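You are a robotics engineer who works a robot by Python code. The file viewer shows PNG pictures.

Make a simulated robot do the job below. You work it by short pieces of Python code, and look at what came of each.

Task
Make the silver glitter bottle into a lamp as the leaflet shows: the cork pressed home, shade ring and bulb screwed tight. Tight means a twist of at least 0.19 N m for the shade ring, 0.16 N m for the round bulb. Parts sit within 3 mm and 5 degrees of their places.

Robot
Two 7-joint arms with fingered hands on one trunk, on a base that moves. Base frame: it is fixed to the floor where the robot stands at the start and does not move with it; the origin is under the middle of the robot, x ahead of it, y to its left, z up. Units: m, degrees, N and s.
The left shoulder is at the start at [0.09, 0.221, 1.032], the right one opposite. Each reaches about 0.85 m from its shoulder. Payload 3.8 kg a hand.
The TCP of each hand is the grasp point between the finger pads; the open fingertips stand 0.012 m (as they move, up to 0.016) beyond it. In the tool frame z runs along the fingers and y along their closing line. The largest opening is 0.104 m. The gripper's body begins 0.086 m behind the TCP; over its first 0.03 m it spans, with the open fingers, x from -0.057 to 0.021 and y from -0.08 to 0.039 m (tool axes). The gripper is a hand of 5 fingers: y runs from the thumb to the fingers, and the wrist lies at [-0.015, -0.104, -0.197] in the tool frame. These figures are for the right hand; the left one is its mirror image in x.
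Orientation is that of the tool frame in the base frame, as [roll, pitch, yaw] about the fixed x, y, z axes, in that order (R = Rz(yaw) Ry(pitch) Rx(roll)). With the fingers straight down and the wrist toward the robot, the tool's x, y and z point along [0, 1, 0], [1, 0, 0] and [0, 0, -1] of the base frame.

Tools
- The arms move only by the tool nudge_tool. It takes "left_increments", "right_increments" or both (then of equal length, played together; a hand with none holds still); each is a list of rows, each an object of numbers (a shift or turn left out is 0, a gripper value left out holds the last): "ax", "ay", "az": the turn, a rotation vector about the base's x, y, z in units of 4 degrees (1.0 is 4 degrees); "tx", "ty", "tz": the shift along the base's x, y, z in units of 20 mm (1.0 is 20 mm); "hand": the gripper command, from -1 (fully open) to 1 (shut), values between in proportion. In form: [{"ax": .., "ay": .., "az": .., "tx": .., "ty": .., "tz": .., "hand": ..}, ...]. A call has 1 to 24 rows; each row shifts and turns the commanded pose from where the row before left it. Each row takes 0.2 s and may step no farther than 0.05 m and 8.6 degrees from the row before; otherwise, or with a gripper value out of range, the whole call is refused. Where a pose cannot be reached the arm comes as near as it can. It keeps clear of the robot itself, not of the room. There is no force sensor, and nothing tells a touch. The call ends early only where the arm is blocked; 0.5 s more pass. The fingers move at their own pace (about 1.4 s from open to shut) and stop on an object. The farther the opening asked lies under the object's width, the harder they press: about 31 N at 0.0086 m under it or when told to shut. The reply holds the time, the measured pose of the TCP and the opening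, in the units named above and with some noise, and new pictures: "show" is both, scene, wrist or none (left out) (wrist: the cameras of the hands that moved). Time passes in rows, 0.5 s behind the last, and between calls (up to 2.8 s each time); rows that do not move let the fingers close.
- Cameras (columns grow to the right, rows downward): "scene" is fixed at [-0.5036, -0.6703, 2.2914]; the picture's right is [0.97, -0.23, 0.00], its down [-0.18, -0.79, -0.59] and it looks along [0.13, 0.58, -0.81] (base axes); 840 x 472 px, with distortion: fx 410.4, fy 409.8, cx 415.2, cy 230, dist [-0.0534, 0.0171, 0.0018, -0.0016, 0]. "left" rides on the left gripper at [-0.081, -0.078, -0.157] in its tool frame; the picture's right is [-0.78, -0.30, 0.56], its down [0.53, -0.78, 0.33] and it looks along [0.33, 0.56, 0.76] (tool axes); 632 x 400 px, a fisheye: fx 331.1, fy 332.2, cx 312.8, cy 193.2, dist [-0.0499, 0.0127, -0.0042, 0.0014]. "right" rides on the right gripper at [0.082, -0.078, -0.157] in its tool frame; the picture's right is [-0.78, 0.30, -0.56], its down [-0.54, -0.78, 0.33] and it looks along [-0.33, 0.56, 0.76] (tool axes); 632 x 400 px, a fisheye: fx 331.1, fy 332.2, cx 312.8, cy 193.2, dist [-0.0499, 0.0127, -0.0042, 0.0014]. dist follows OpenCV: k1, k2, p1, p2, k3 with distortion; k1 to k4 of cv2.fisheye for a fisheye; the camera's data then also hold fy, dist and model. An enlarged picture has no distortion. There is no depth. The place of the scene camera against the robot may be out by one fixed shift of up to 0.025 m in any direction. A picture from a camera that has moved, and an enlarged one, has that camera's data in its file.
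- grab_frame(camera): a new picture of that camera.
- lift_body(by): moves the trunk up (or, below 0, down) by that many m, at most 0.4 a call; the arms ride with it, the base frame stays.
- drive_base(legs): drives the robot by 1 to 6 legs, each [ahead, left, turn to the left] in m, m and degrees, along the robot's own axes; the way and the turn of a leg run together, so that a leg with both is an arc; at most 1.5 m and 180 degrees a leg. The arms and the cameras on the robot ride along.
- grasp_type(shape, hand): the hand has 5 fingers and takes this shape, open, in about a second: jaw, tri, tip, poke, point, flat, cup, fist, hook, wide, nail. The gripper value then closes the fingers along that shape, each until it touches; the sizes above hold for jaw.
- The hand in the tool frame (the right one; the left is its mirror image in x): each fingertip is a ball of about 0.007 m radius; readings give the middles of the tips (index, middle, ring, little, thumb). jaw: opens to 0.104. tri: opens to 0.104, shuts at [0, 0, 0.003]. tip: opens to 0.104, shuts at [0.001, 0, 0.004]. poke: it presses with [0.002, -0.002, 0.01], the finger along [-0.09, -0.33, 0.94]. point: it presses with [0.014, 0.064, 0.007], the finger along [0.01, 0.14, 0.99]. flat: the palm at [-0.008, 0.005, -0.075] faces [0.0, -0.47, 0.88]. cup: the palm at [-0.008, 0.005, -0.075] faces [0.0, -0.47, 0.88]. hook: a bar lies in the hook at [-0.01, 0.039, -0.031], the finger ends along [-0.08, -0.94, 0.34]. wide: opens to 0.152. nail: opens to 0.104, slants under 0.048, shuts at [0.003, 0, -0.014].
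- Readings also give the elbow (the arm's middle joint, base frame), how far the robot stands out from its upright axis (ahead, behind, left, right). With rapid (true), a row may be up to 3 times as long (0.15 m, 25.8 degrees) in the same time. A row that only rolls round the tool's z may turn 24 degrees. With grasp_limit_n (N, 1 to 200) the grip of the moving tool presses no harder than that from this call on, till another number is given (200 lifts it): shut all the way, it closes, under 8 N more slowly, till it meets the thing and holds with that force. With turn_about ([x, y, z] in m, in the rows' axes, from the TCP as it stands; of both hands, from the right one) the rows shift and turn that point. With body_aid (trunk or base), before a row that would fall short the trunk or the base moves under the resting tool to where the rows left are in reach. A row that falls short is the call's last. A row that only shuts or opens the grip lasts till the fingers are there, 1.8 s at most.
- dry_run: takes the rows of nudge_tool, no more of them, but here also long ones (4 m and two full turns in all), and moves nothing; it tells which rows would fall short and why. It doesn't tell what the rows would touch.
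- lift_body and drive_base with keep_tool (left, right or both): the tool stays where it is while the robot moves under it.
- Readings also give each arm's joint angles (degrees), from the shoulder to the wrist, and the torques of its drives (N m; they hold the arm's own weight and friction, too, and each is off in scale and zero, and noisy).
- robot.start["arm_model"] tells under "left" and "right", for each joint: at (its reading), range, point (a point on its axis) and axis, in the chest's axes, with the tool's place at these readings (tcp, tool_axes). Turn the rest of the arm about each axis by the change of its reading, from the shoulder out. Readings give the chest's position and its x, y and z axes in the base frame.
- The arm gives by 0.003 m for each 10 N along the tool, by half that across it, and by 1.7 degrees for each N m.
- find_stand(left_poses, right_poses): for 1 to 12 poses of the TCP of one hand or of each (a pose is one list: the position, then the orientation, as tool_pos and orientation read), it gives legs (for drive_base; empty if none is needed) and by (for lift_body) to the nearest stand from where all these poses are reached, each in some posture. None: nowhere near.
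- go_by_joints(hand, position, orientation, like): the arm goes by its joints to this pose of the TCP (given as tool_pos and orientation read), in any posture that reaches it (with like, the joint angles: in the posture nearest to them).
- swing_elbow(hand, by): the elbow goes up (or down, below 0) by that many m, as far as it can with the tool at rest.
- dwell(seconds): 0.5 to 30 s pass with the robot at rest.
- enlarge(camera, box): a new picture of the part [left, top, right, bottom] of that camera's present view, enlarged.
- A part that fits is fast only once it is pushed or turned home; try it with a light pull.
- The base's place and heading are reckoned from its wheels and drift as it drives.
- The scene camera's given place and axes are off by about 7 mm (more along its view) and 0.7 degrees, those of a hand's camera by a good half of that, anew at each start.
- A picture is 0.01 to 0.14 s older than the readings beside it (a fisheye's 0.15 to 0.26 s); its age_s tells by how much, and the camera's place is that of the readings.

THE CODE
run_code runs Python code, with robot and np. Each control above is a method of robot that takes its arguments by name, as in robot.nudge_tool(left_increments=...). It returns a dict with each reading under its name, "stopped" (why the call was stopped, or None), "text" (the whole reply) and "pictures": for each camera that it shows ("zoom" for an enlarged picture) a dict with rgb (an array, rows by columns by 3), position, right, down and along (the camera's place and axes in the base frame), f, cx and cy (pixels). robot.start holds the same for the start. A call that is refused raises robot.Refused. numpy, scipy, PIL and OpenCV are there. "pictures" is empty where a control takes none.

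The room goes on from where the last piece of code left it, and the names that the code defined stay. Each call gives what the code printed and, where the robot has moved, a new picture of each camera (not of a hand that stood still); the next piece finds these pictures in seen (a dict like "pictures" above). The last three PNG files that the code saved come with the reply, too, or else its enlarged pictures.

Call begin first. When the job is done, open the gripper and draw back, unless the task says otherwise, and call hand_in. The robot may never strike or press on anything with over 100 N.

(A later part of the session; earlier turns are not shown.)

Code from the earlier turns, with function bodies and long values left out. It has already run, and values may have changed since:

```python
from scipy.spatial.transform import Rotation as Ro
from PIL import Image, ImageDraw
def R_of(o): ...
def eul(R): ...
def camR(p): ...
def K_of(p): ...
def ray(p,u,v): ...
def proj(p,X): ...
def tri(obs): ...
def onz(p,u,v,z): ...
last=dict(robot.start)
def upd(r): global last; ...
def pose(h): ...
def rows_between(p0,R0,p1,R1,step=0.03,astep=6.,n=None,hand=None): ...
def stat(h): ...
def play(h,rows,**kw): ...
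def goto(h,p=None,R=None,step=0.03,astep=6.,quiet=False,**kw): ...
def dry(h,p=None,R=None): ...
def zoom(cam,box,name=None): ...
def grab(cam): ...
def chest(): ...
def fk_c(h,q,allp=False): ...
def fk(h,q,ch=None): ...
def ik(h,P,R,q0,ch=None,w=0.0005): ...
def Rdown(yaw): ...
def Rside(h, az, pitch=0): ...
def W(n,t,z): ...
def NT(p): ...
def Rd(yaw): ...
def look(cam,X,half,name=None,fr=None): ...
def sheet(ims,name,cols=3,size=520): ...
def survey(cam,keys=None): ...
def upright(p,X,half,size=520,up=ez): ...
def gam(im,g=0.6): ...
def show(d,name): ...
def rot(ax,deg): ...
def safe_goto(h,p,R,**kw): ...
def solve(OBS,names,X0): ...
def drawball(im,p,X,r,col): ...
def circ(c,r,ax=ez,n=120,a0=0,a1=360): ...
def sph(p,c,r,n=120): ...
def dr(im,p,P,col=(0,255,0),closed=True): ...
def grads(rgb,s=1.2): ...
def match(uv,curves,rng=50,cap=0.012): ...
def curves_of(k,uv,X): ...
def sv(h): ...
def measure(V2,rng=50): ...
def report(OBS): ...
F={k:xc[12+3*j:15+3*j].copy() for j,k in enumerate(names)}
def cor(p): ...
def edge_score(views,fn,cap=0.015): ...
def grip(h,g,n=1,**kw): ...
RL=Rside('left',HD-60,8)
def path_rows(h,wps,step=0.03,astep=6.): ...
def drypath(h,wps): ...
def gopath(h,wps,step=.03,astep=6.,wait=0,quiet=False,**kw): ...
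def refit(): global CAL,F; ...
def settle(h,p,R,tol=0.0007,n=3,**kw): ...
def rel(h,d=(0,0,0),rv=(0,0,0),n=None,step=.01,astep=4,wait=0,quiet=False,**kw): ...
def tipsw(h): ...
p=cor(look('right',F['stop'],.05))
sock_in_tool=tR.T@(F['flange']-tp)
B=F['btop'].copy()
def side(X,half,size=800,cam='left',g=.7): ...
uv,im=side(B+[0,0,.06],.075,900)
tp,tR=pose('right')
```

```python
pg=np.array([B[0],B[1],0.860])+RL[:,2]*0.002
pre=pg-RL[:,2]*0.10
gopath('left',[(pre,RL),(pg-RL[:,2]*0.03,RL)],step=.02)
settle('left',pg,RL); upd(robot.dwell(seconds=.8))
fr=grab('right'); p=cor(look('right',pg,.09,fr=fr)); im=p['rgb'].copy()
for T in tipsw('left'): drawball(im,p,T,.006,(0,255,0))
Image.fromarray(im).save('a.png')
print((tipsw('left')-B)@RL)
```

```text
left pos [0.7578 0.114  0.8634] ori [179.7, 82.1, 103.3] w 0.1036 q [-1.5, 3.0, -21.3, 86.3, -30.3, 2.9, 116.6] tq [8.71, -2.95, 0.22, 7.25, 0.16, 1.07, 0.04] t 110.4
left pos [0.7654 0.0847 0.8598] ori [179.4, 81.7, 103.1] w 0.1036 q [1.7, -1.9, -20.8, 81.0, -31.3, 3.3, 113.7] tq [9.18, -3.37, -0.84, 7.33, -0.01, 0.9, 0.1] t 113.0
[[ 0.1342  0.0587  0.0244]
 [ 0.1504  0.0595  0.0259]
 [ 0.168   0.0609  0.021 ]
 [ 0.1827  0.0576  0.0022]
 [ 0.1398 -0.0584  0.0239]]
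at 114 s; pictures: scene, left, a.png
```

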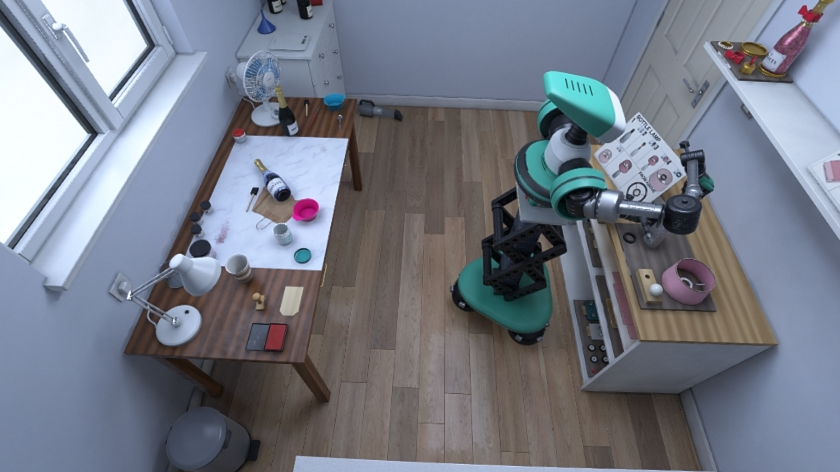

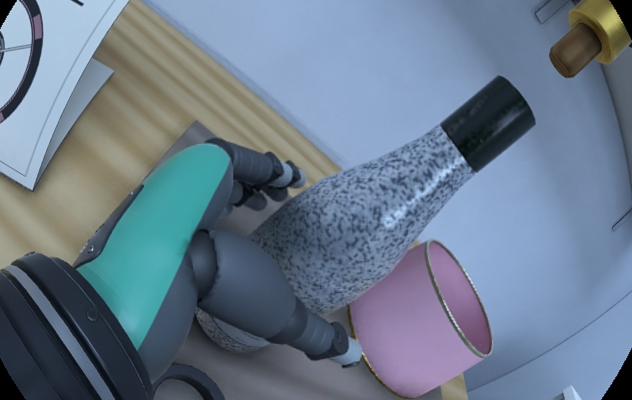

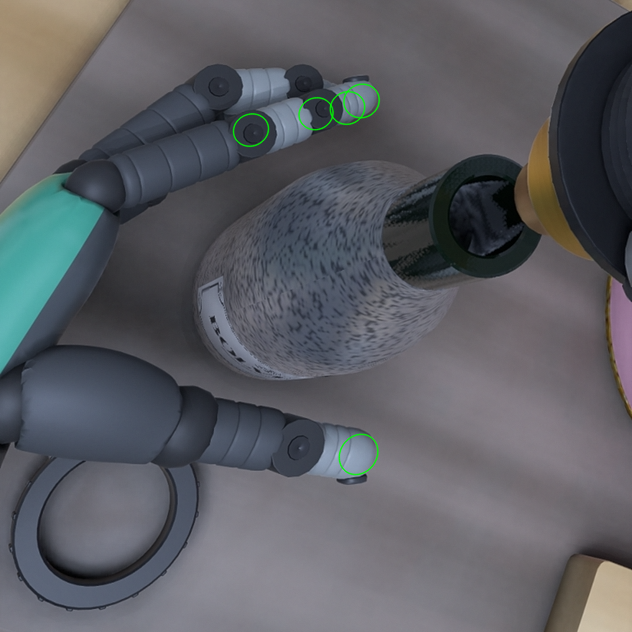

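```python
uvA,imA=side(B+[0,0,.0],.05,600)
def gw(w): return 1-2*w/0.104
grip('left',gw(0.078),grasp_limit_n=4); stat('left')
grip('left',gw(0.055),grasp_limit_n=4,n=3); stat('left'); print(last['left_fingertips'])
grip('left',1,grasp_limit_n=20,n=3); upd(robot.dwell(seconds=.8)); stat('left'); print(last['left_fingertips'])
uvB,imB=side(B+[0,0,.0],.05,600)
for u_,i_ in((uvA,imA),(uvB,imB)): dr(i_,u_,circ(B,.0145)); dr(i_,u_,np.array([B-[0,0,.1],B+[0,0,.12]]),(255,0,0),False)
p=cor(look('right',B,.04)); uv=upright(p,B,.03,600); im=gam(uv['rgb']).copy(); dr(im,uv,circ(B,.0145))
sheet([imA,imB,im],'a.png',3,600)
```

```text
left pos [0.7654 0.0847 0.8599] ori [179.4, 81.7, 103.1] w 0.0803 q [1.7, -1.9, -20.8, 81.0, -31.3, 3.2, 113.7] tq [8.55, -3.77, -0.28, 7.06, -0.04, 1.01, 0.09] t 115.1
left pos [0.7658 0.0849 0.8599] ori [179.4, 81.7, 103.2] w 0.0651 q [1.7, -2.0, -20.7, 80.9, -31.4, 3.3, 113.7] tq [8.15, -4.89, -1.06, 6.72, -0.05, 1.01, 0.06] t 116.4
[[-0.0054, 0.0389, 0.0038], [0.0107, 0.0393, 0.0038], [0.0284, 0.0383, -0.0004], [0.0417, 0.0342, -0.0136], [-0.0008, -0.0397, 0.0028]]
left pos [0.7658 0.0845 0.8598] ori [176.7, 81.6, 100.3] w 0.0587 q [1.7, -2.1, -20.6, 80.8, -31.5, 3.5, 113.5] tq [8.28, -4.35, -0.35, 6.81, 0.11, 1.07, 0.23] t 118.2
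[[-0.0058, 0.0369, 0.0035], [0.0113, 0.0381, 0.0044], [0.0274, 0.0389, 0.0002], [0.0427, 0.0349, -0.0126], [-0.001, -0.0397, 0.0031]]
at 118 s; pictures: scene, left, a.png
```

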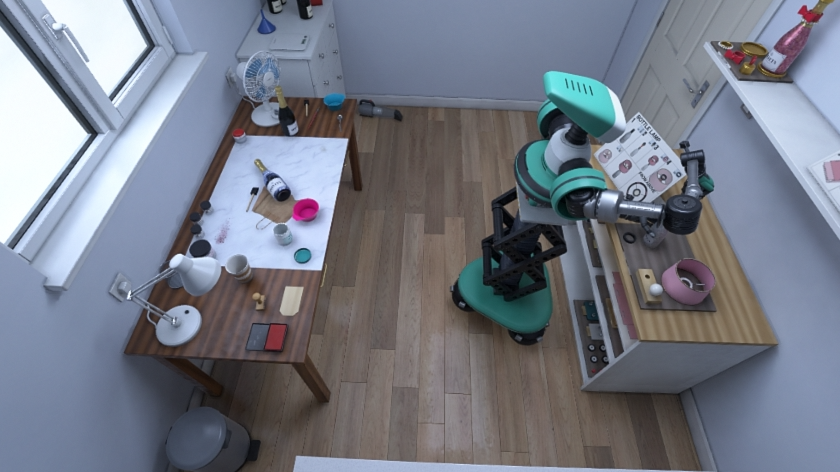

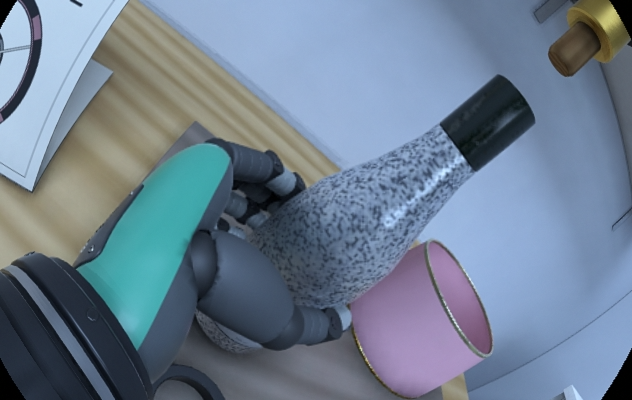

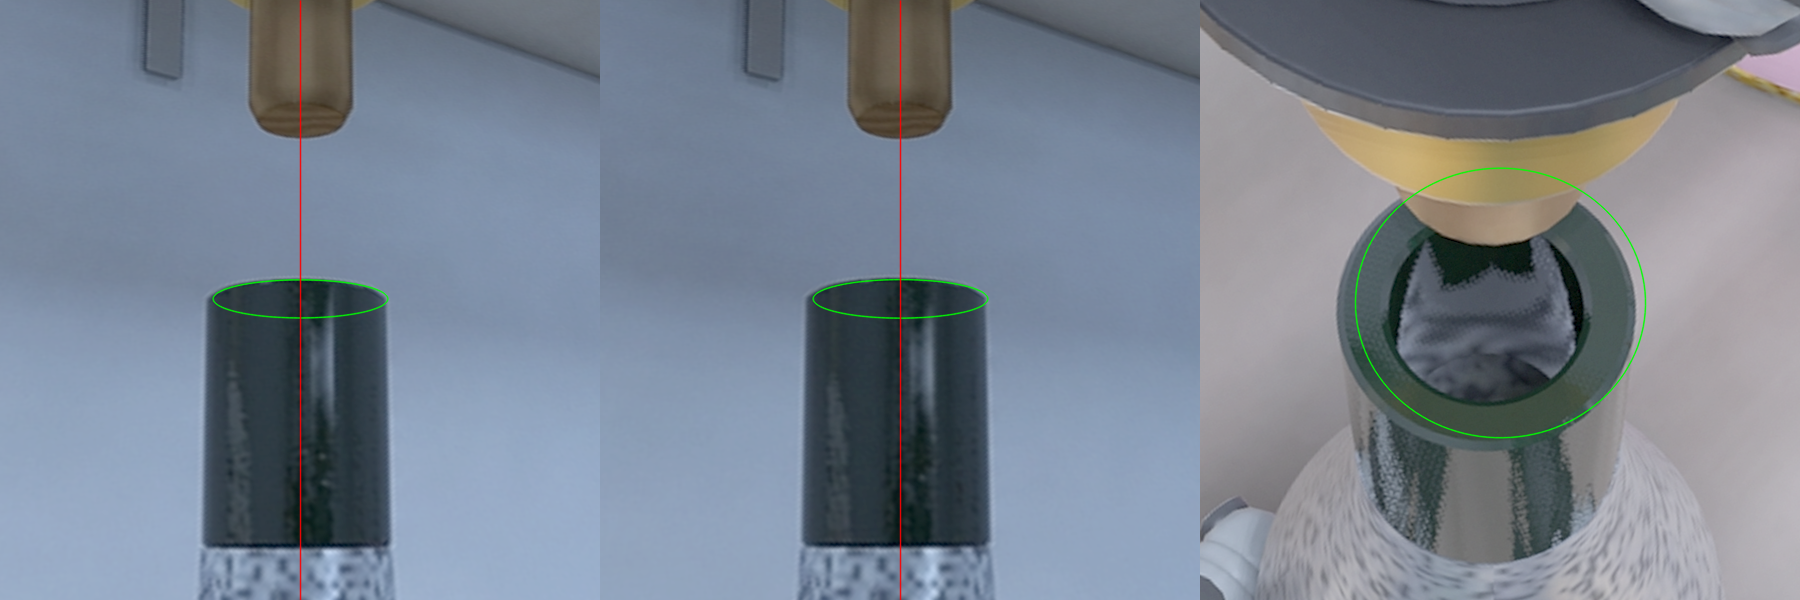

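```python
gopath('right',[(np.r_[B[:2],1.10],Rd(-75))])
settle('right',np.r_[B[:2],1.10],Rd(-75)); upd(robot.dwell(seconds=.8))
def two(X,half=.04,size=800,circles=()):
    ims=[];uvs=[]
    for cam in('left','right'):
        uv,im=side(X,half,size,cam); dr(im,uv,np.array([B-[0,0,.1],B+[0,0,.15]]),(255,0,0),False)
        for c in circles: dr(im,uv,circ(*c))
        ims.append(im);uvs.append(uv); print(cam,'right dir',uv['right'],'mm/px',2000*half/size)
    sheet(ims,'a.png',2,size); return uvs
uvs=two(B+[0,0,.01],.04,800,[(B,.0148)])
```

```text
right pos [0.7633 0.0884 1.1004] ori [179.9, 0.0, -1.6] w 0.0258 q [110.2, 2.6, -107.7, 68.0, -93.4, 108.5, -46.3] tq [13.35, 1.39, 6.19, -2.19, -0.54, 0.92, 0.06] t 121.2
right pos [0.7647 0.0857 1.0994] ori [179.9, 0.0, -1.2] w 0.0271 q [110.2, 2.8, -107.8, 67.9, -93.6, 108.2, -46.8] tq [13.4, 1.52, 6.4, -2.16, -0.56, 0.76, 0.01] t 123.1
left right dir [-0.7463 -0.6656  0.    ] mm/px 0.1
right right dir [-0.6844  0.7291  0.    ] mm/px 0.1
at 124 s; pictures: scene, right, a.png
```

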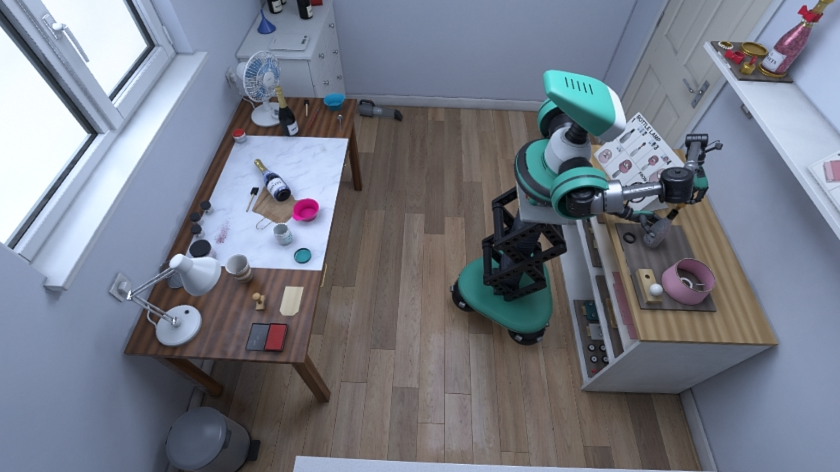

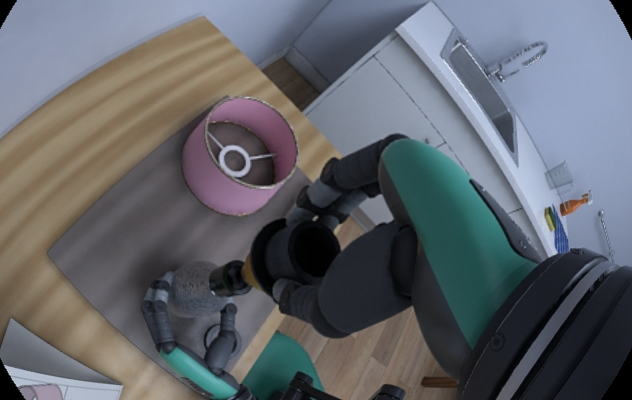

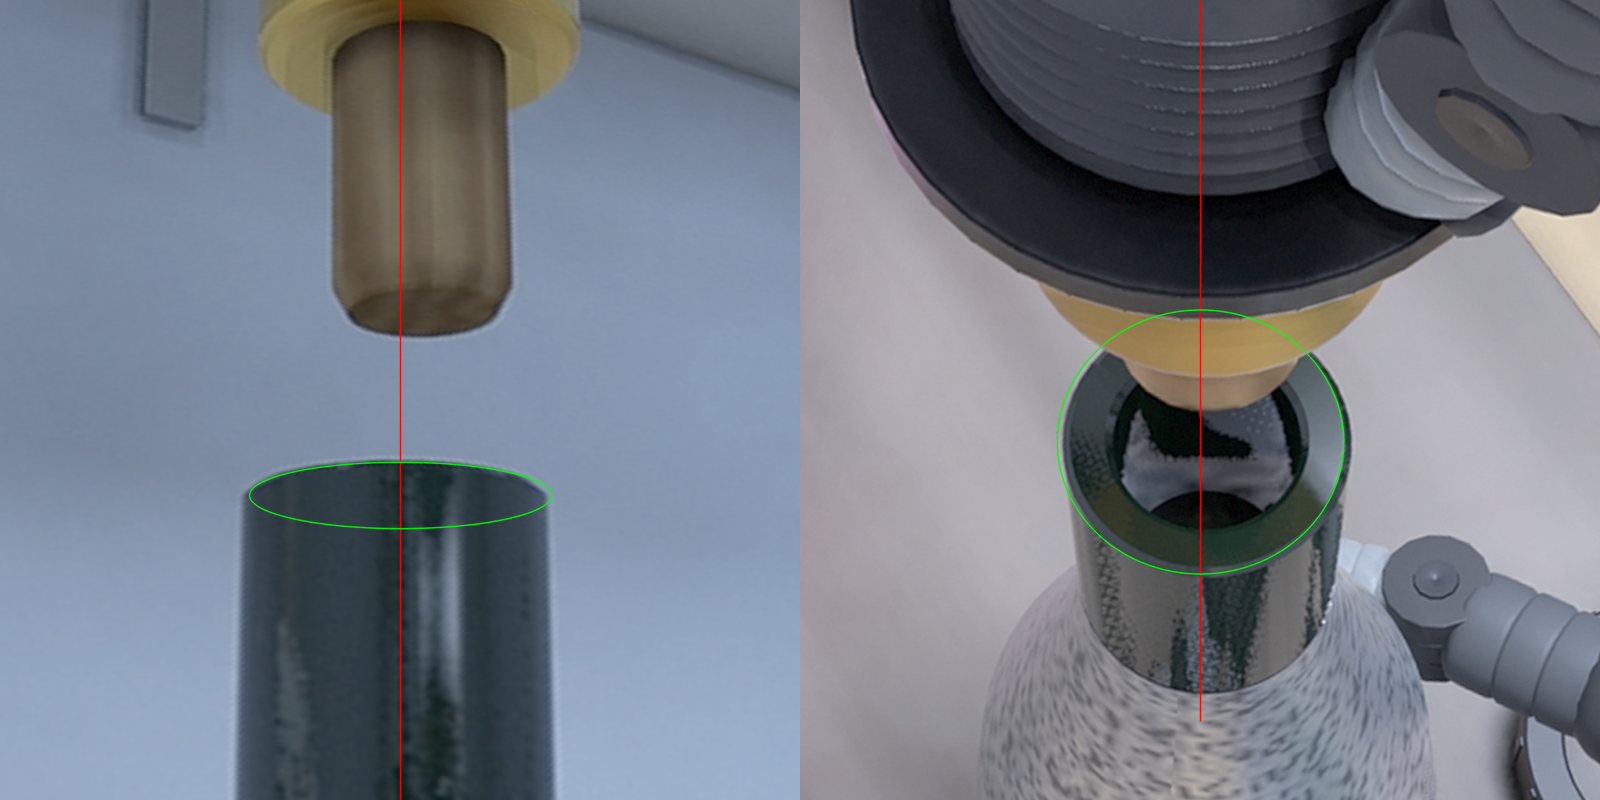

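```python
d=-0.0026*uvs[0]['right']-0.0004*uvs[1]['right']+[0,0,-.015]
rel('right',d,step=.005,wait=.8)
uvs=two(B+[0,0,.005],.04,800)
```

```text
right pos [0.7678 0.0871 1.0851] ori [179.8, 0.0, -1.3] w 0.0265 q [108.6, 1.9, -108.6, 66.6, -94.3, 107.0, -46.6] tq [13.35, 1.68, 6.36, -1.9, -0.53, 0.81, -0.01] t 125.8
left right dir [-0.7464 -0.6655  0.    ] mm/px 0.1
right right dir [-0.6683  0.7439  0.    ] mm/px 0.1
at 126 s; pictures: scene, right, a.png
```

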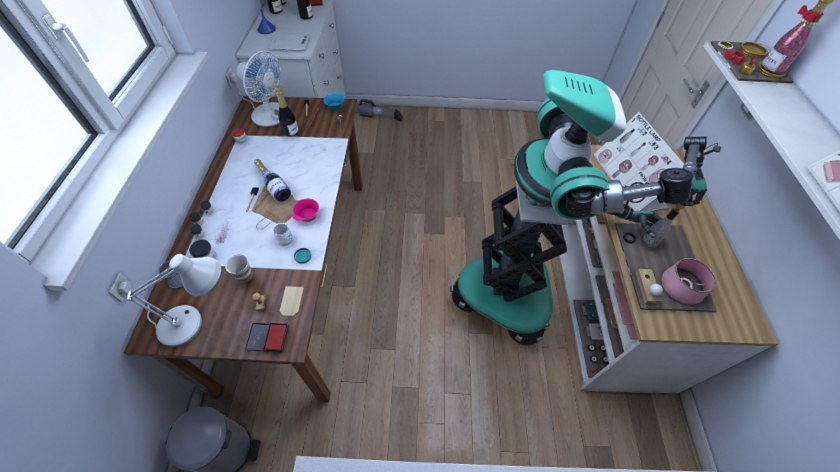

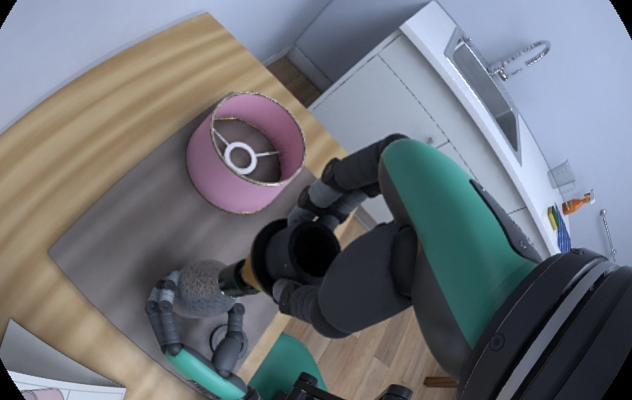

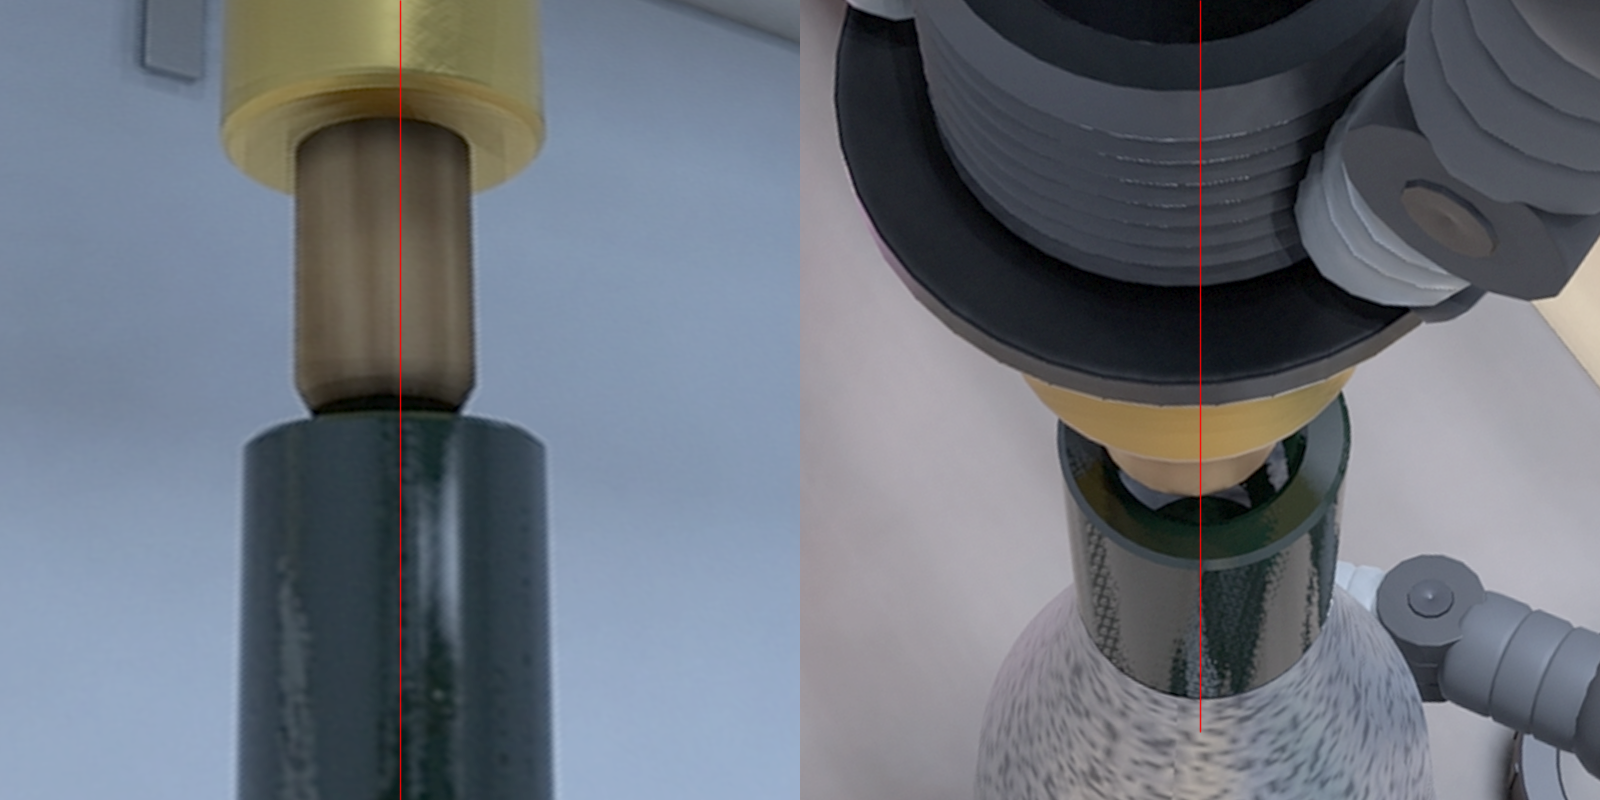

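```python
d=0.0008*uvs[0]['right']+0.0012*uvs[1]['right']+[0,0,-.003]
rel('right',d,step=.003,wait=.8)
uvs=two(B+[0,0,.005],.04,800)
```

```text
right pos [0.7667 0.0873 1.0813] ori [179.9, 0.0, -1.4] w 0.0265 q [108.4, 2.2, -108.7, 67.4, -94.3, 106.9, -46.0] tq [13.61, 1.51, 6.49, -1.84, -0.52, 0.82, 0.0] t 127.3
left right dir [-0.7467 -0.6652  0.    ] mm/px 0.1
right right dir [-0.6805  0.7327  0.    ] mm/px 0.1
at 127 s; pictures: scene, right, a.png
```

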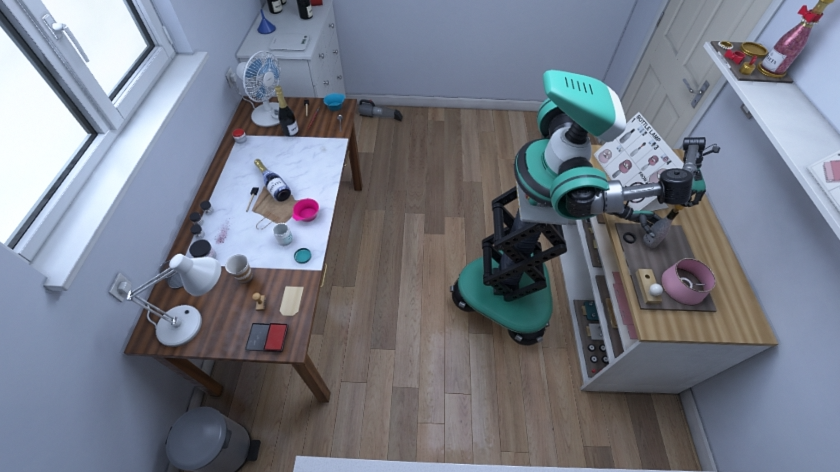

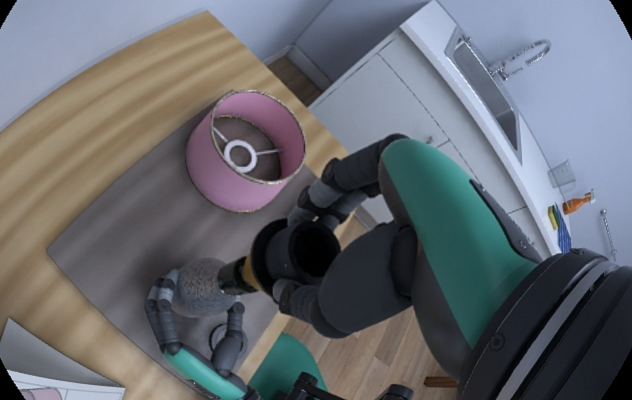

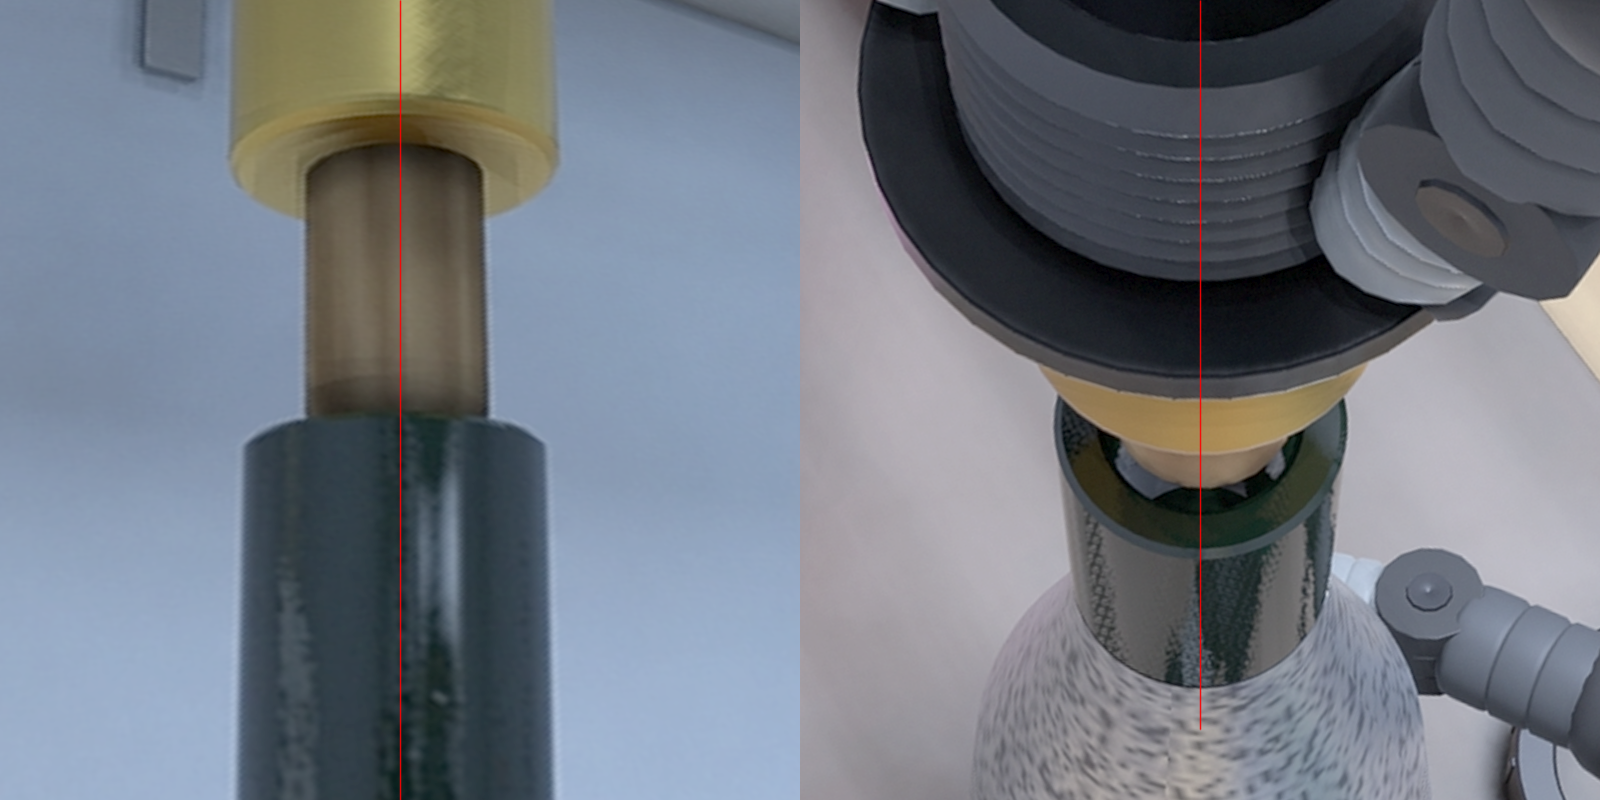

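```python
def jac(h):
    P,R,pts,axs=fk(h,last[h+'_joint angles']); return np.vstack([np.cross(axs,P-pts).T,axs.T])
def tq(h,n=4):
    T=[]
    for i in range(n): upd(robot.dwell(seconds=.5)); T.append(last[h+'_joint torques'])
    return np.mean(T,0)
SIG=np.array([.4,.4,.3,.2,.05,.06,.04])
def wrench(h,t,t0):
    J=jac(h); A=np.vstack([J.T/SIG[:,None],np.diag([0,0,0,1/.5,1/.5,1/.5])]); return np.linalg.lstsq(A,np.r_[-(t-t0)/SIG,np.zeros(6)],rcond=None)[0]
grip('right',1,grasp_limit_n=31)
T0=tq('right'); z0=pose('right')[0][2]; cz=0
for i in range(4):
    rel('right',[0,0,-.005],step=.0025,quiet=True); cz-=.005
    t=tq('right',2); print(round(cz,4),pose('right')[0],round(pose('right')[0][2]-z0,4),wrench('right',t,T0))
uvs=two(B+[0,0,.01],.04,800)
```

```text
-0.005 [0.7653 0.0872 1.0768] -0.0045 [ 1.5363  1.2579 -0.4553 -0.1695  0.2262 -0.0993]
-0.01 [0.766  0.0874 1.0729] -0.0084 [ 1.2452  1.8226  1.2064 -0.0586  0.1545 -0.0679]
-0.015 [0.7669 0.0868 1.0689] -0.0124 [ 0.5818  0.9717  5.7013 -0.0643  0.1444 -0.0817]
-0.02 [0.7653 0.0872 1.063 ] -0.0183 [ 1.2955  1.6637  5.1884 -0.1836  0.3016 -0.2044]
left right dir [-0.7476 -0.6641  0.    ] mm/px 0.1
right right dir [-0.681   0.7323  0.    ] mm/px 0.1
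at 137 s; pictures: scene, right, a.png
```

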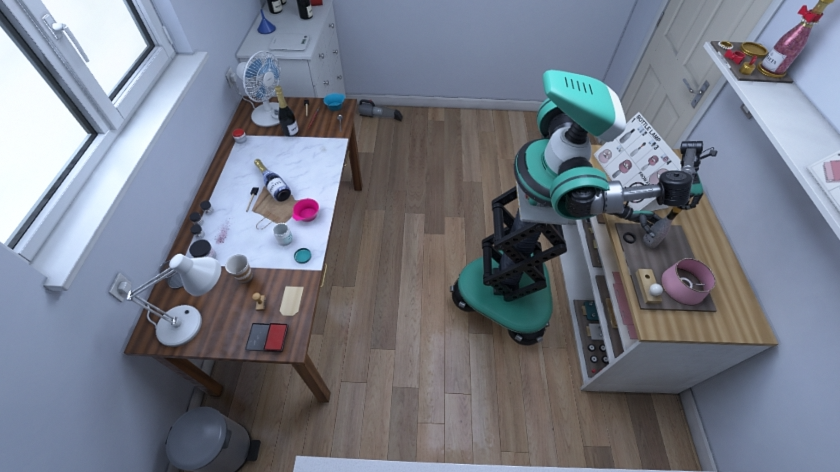

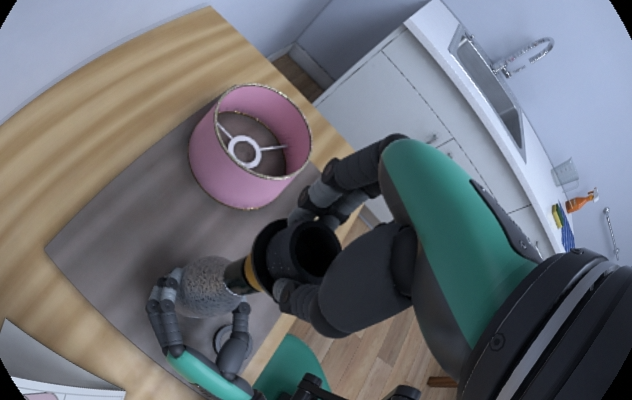

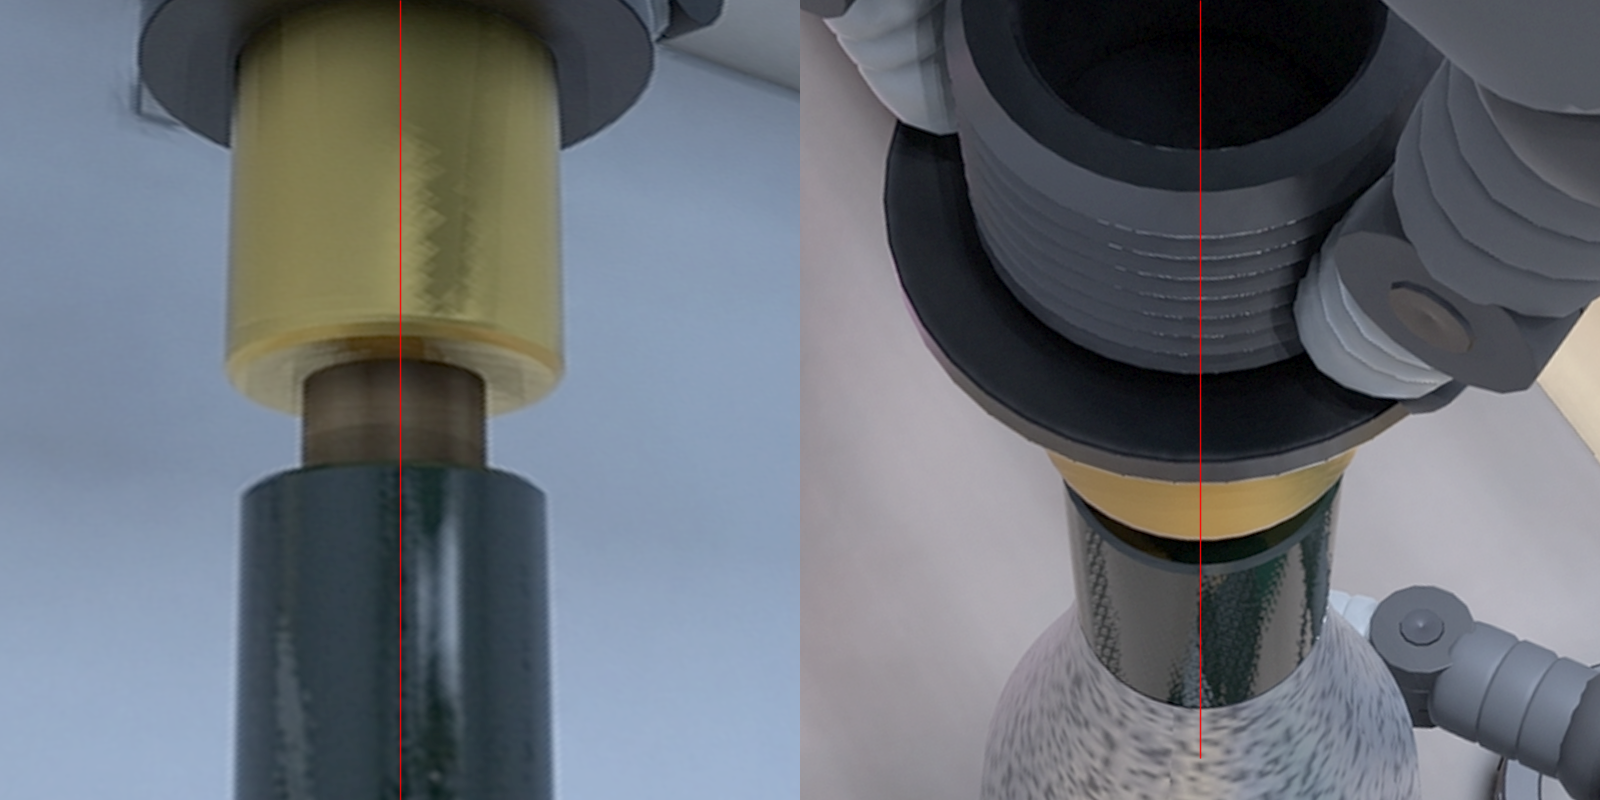

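```python
for i in range(6):
    rel('right',[0,0,-.0035],step=.002,quiet=True); cz-=.0035
    t=tq('right',2); w_=wrench('right',t,T0); print(round(cz,4),pose('right')[0],round(pose('right')[0][2]-z0,4),w_,last['right_width'])
    if w_[2]>25: break
uvs=two(B+[0,0,.015],.045,800)
```

```text
-0.0235 [0.766  0.0873 1.0614] -0.0199 [ 0.0151  1.1362  8.9713 -0.1248  0.1107 -0.0945] 0.0256
-0.027 [0.7652 0.0869 1.0611] -0.0202 [-0.7611  0.9863 13.3533 -0.1497  0.0819 -0.1714] 0.0258
-0.0305 [0.7674 0.087  1.0607] -0.0206 [ 0.6666  2.0389 17.5224 -0.3689  0.3088 -0.2975] 0.0259
-0.034 [0.7661 0.0865 1.0543] -0.027 [ 0.1826  1.2673 13.4608 -0.2419  0.1972 -0.2082] 0.0259
-0.0375 [0.7658 0.0871 1.0509] -0.0304 [ 0.7634  1.1099 15.0262 -0.2428  0.2908 -0.2282] 0.0262
-0.041 [0.7658 0.0873 1.0505] -0.0308 [ 0.2297  1.1876 22.6468 -0.3814  0.413  -0.3857] 0.0268
left right dir [-0.7398 -0.6728  0.    ] mm/px 0.1125
right right dir [-0.6949  0.7191  0.    ] mm/px 0.1125
at 147 s; pictures: scene, right, a.png
```

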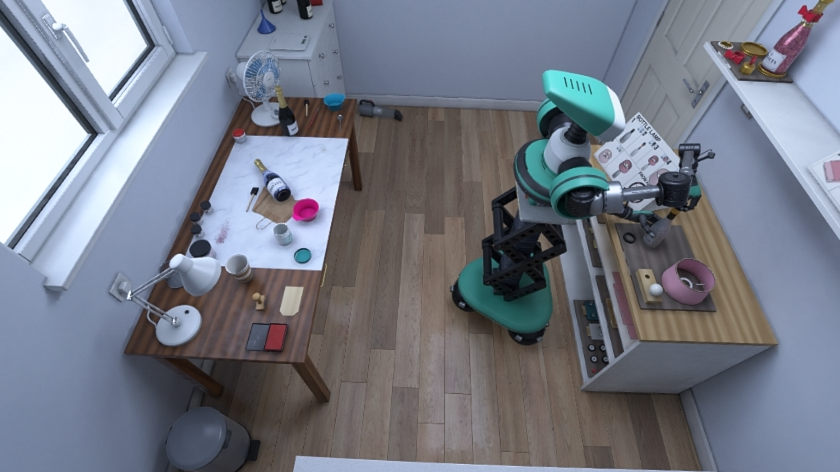

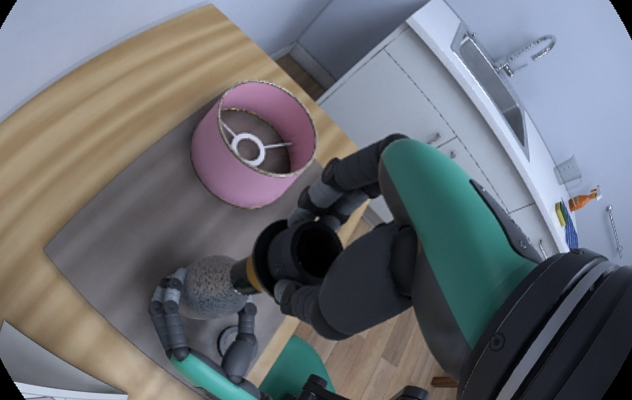

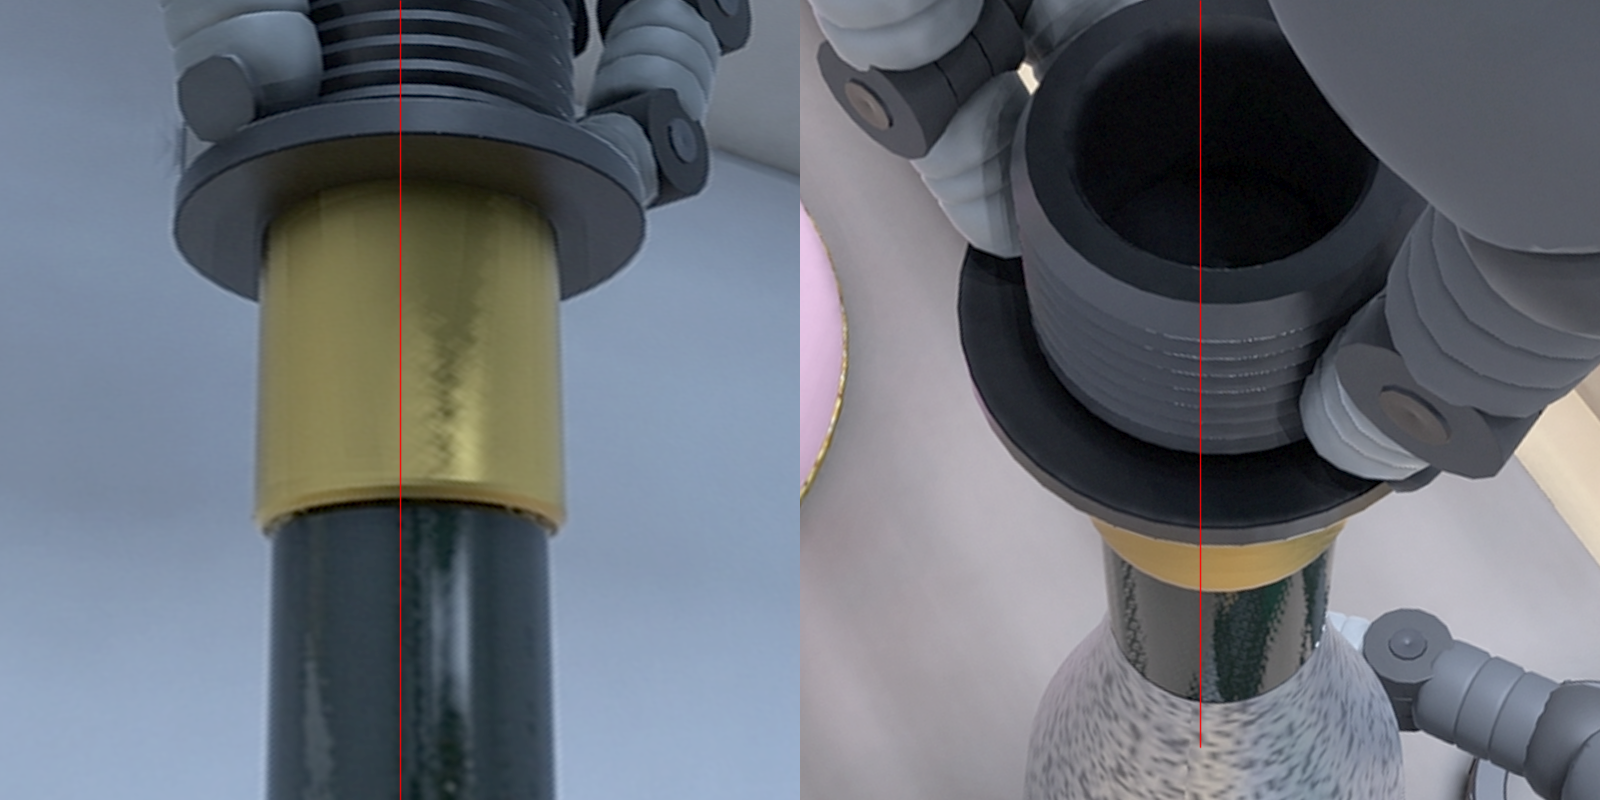

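```python
for dz in(-.004,.010,.005,.002):
    rel('right',[0,0,dz],step=.002,quiet=True); cz+=dz
    t=tq('right',2); w_=wrench('right',t,T0); print(round(cz,4),pose('right')[0],round(pose('right')[0][2]-z0,4),w_,last['right_width'])
uvs=two(B+[0,0,.015],.045,800)
```

```text
-0.045 [0.768  0.0875 1.0511] -0.0302 [-0.1188  3.2281 28.1759 -0.5614  0.5716 -0.5669] 0.027
-0.035 [0.7677 0.0878 1.0515] -0.0298 [ 0.4967  0.6442 10.1753 -0.0982  0.1047 -0.1416] 0.027
-0.03 [0.7662 0.0869 1.0521] -0.0292 [-0.6648 -0.1101  2.2812  0.1407 -0.0923  0.0312] 0.0265
-0.028 [0.7664 0.087  1.0523] -0.029 [ 0.2677  0.0037 -0.5264  0.0966  0.06   -0.0451] 0.0264
left right dir [-0.7447 -0.6674  0.    ] mm/px 0.1125
right right dir [-0.6754  0.7375  0.    ] mm/px 0.1125
at 154 s; pictures: scene, a.png
```

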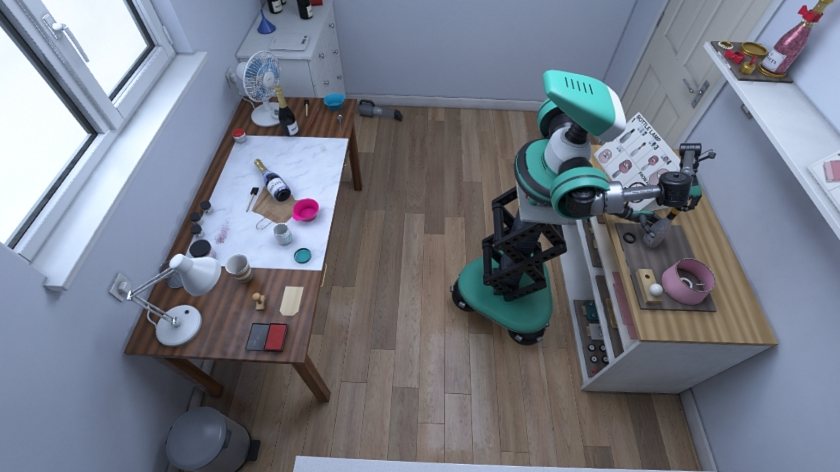

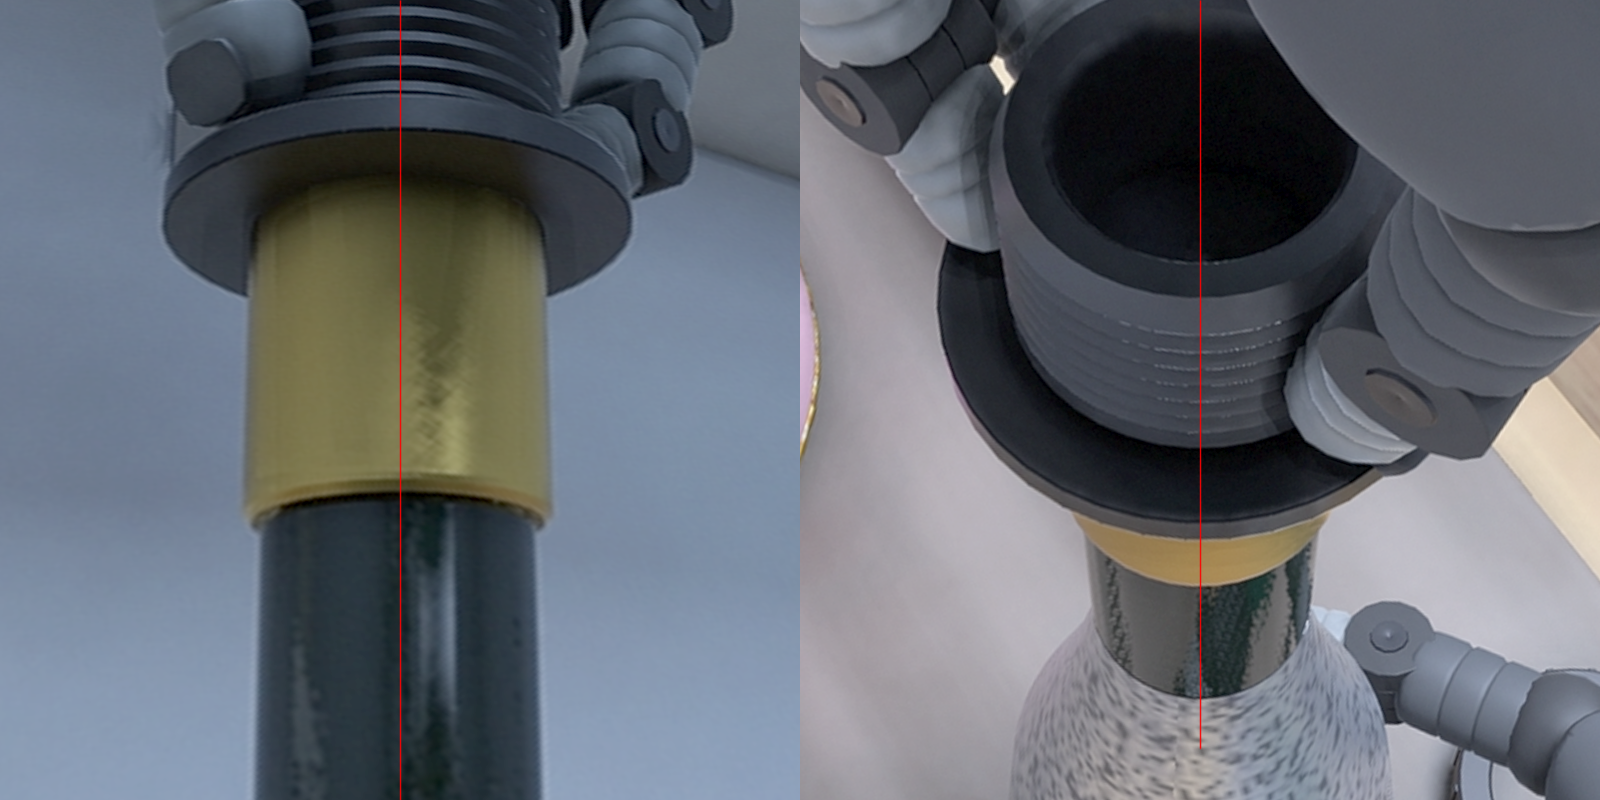

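```python
rel('right',[0,0,.003],step=.002,quiet=True); t=tq('right',2); print(pose('right')[0],wrench('right',t,T0))
uv,im1=side(B+[0,0,.0],.025,600)
rel('right',[0,0,-.011],step=.002,quiet=True); t=tq('right',2); print(pose('right')[0],wrench('right',t,T0))
rel('right',[0,0,.007],step=.002,quiet=True)
grip('right',gw(0.056)); 
rel('right',[0,0,.06],step=.012,wait=.8)
uv,im2=side(B+[0,0,.0],.025,600)
uv,im3=side(B+[0,0,.03],.05,600)
sheet([im1,im2,im3],'a.png',3,600)
```

```text
[0.7682 0.086  1.0518] [ 0.4796 -0.0965 -5.4521  0.1628 -0.0935  0.1017]
[0.766  0.0866 1.0514] [-0.7346  0.8266 11.8404 -0.3228  0.3821 -0.27  ]
right pos [0.7666 0.0877 1.1102] ori [-180.0, 0.1, -1.4] w 0.0559 q [110.8, 2.3, -107.2, 66.4, -93.5, 109.0, -48.0] tq [13.27, 1.58, 6.0, -1.6, -0.44, 0.72, -0.06] t 163.2
at 163 s; pictures: scene, right, a.png
```

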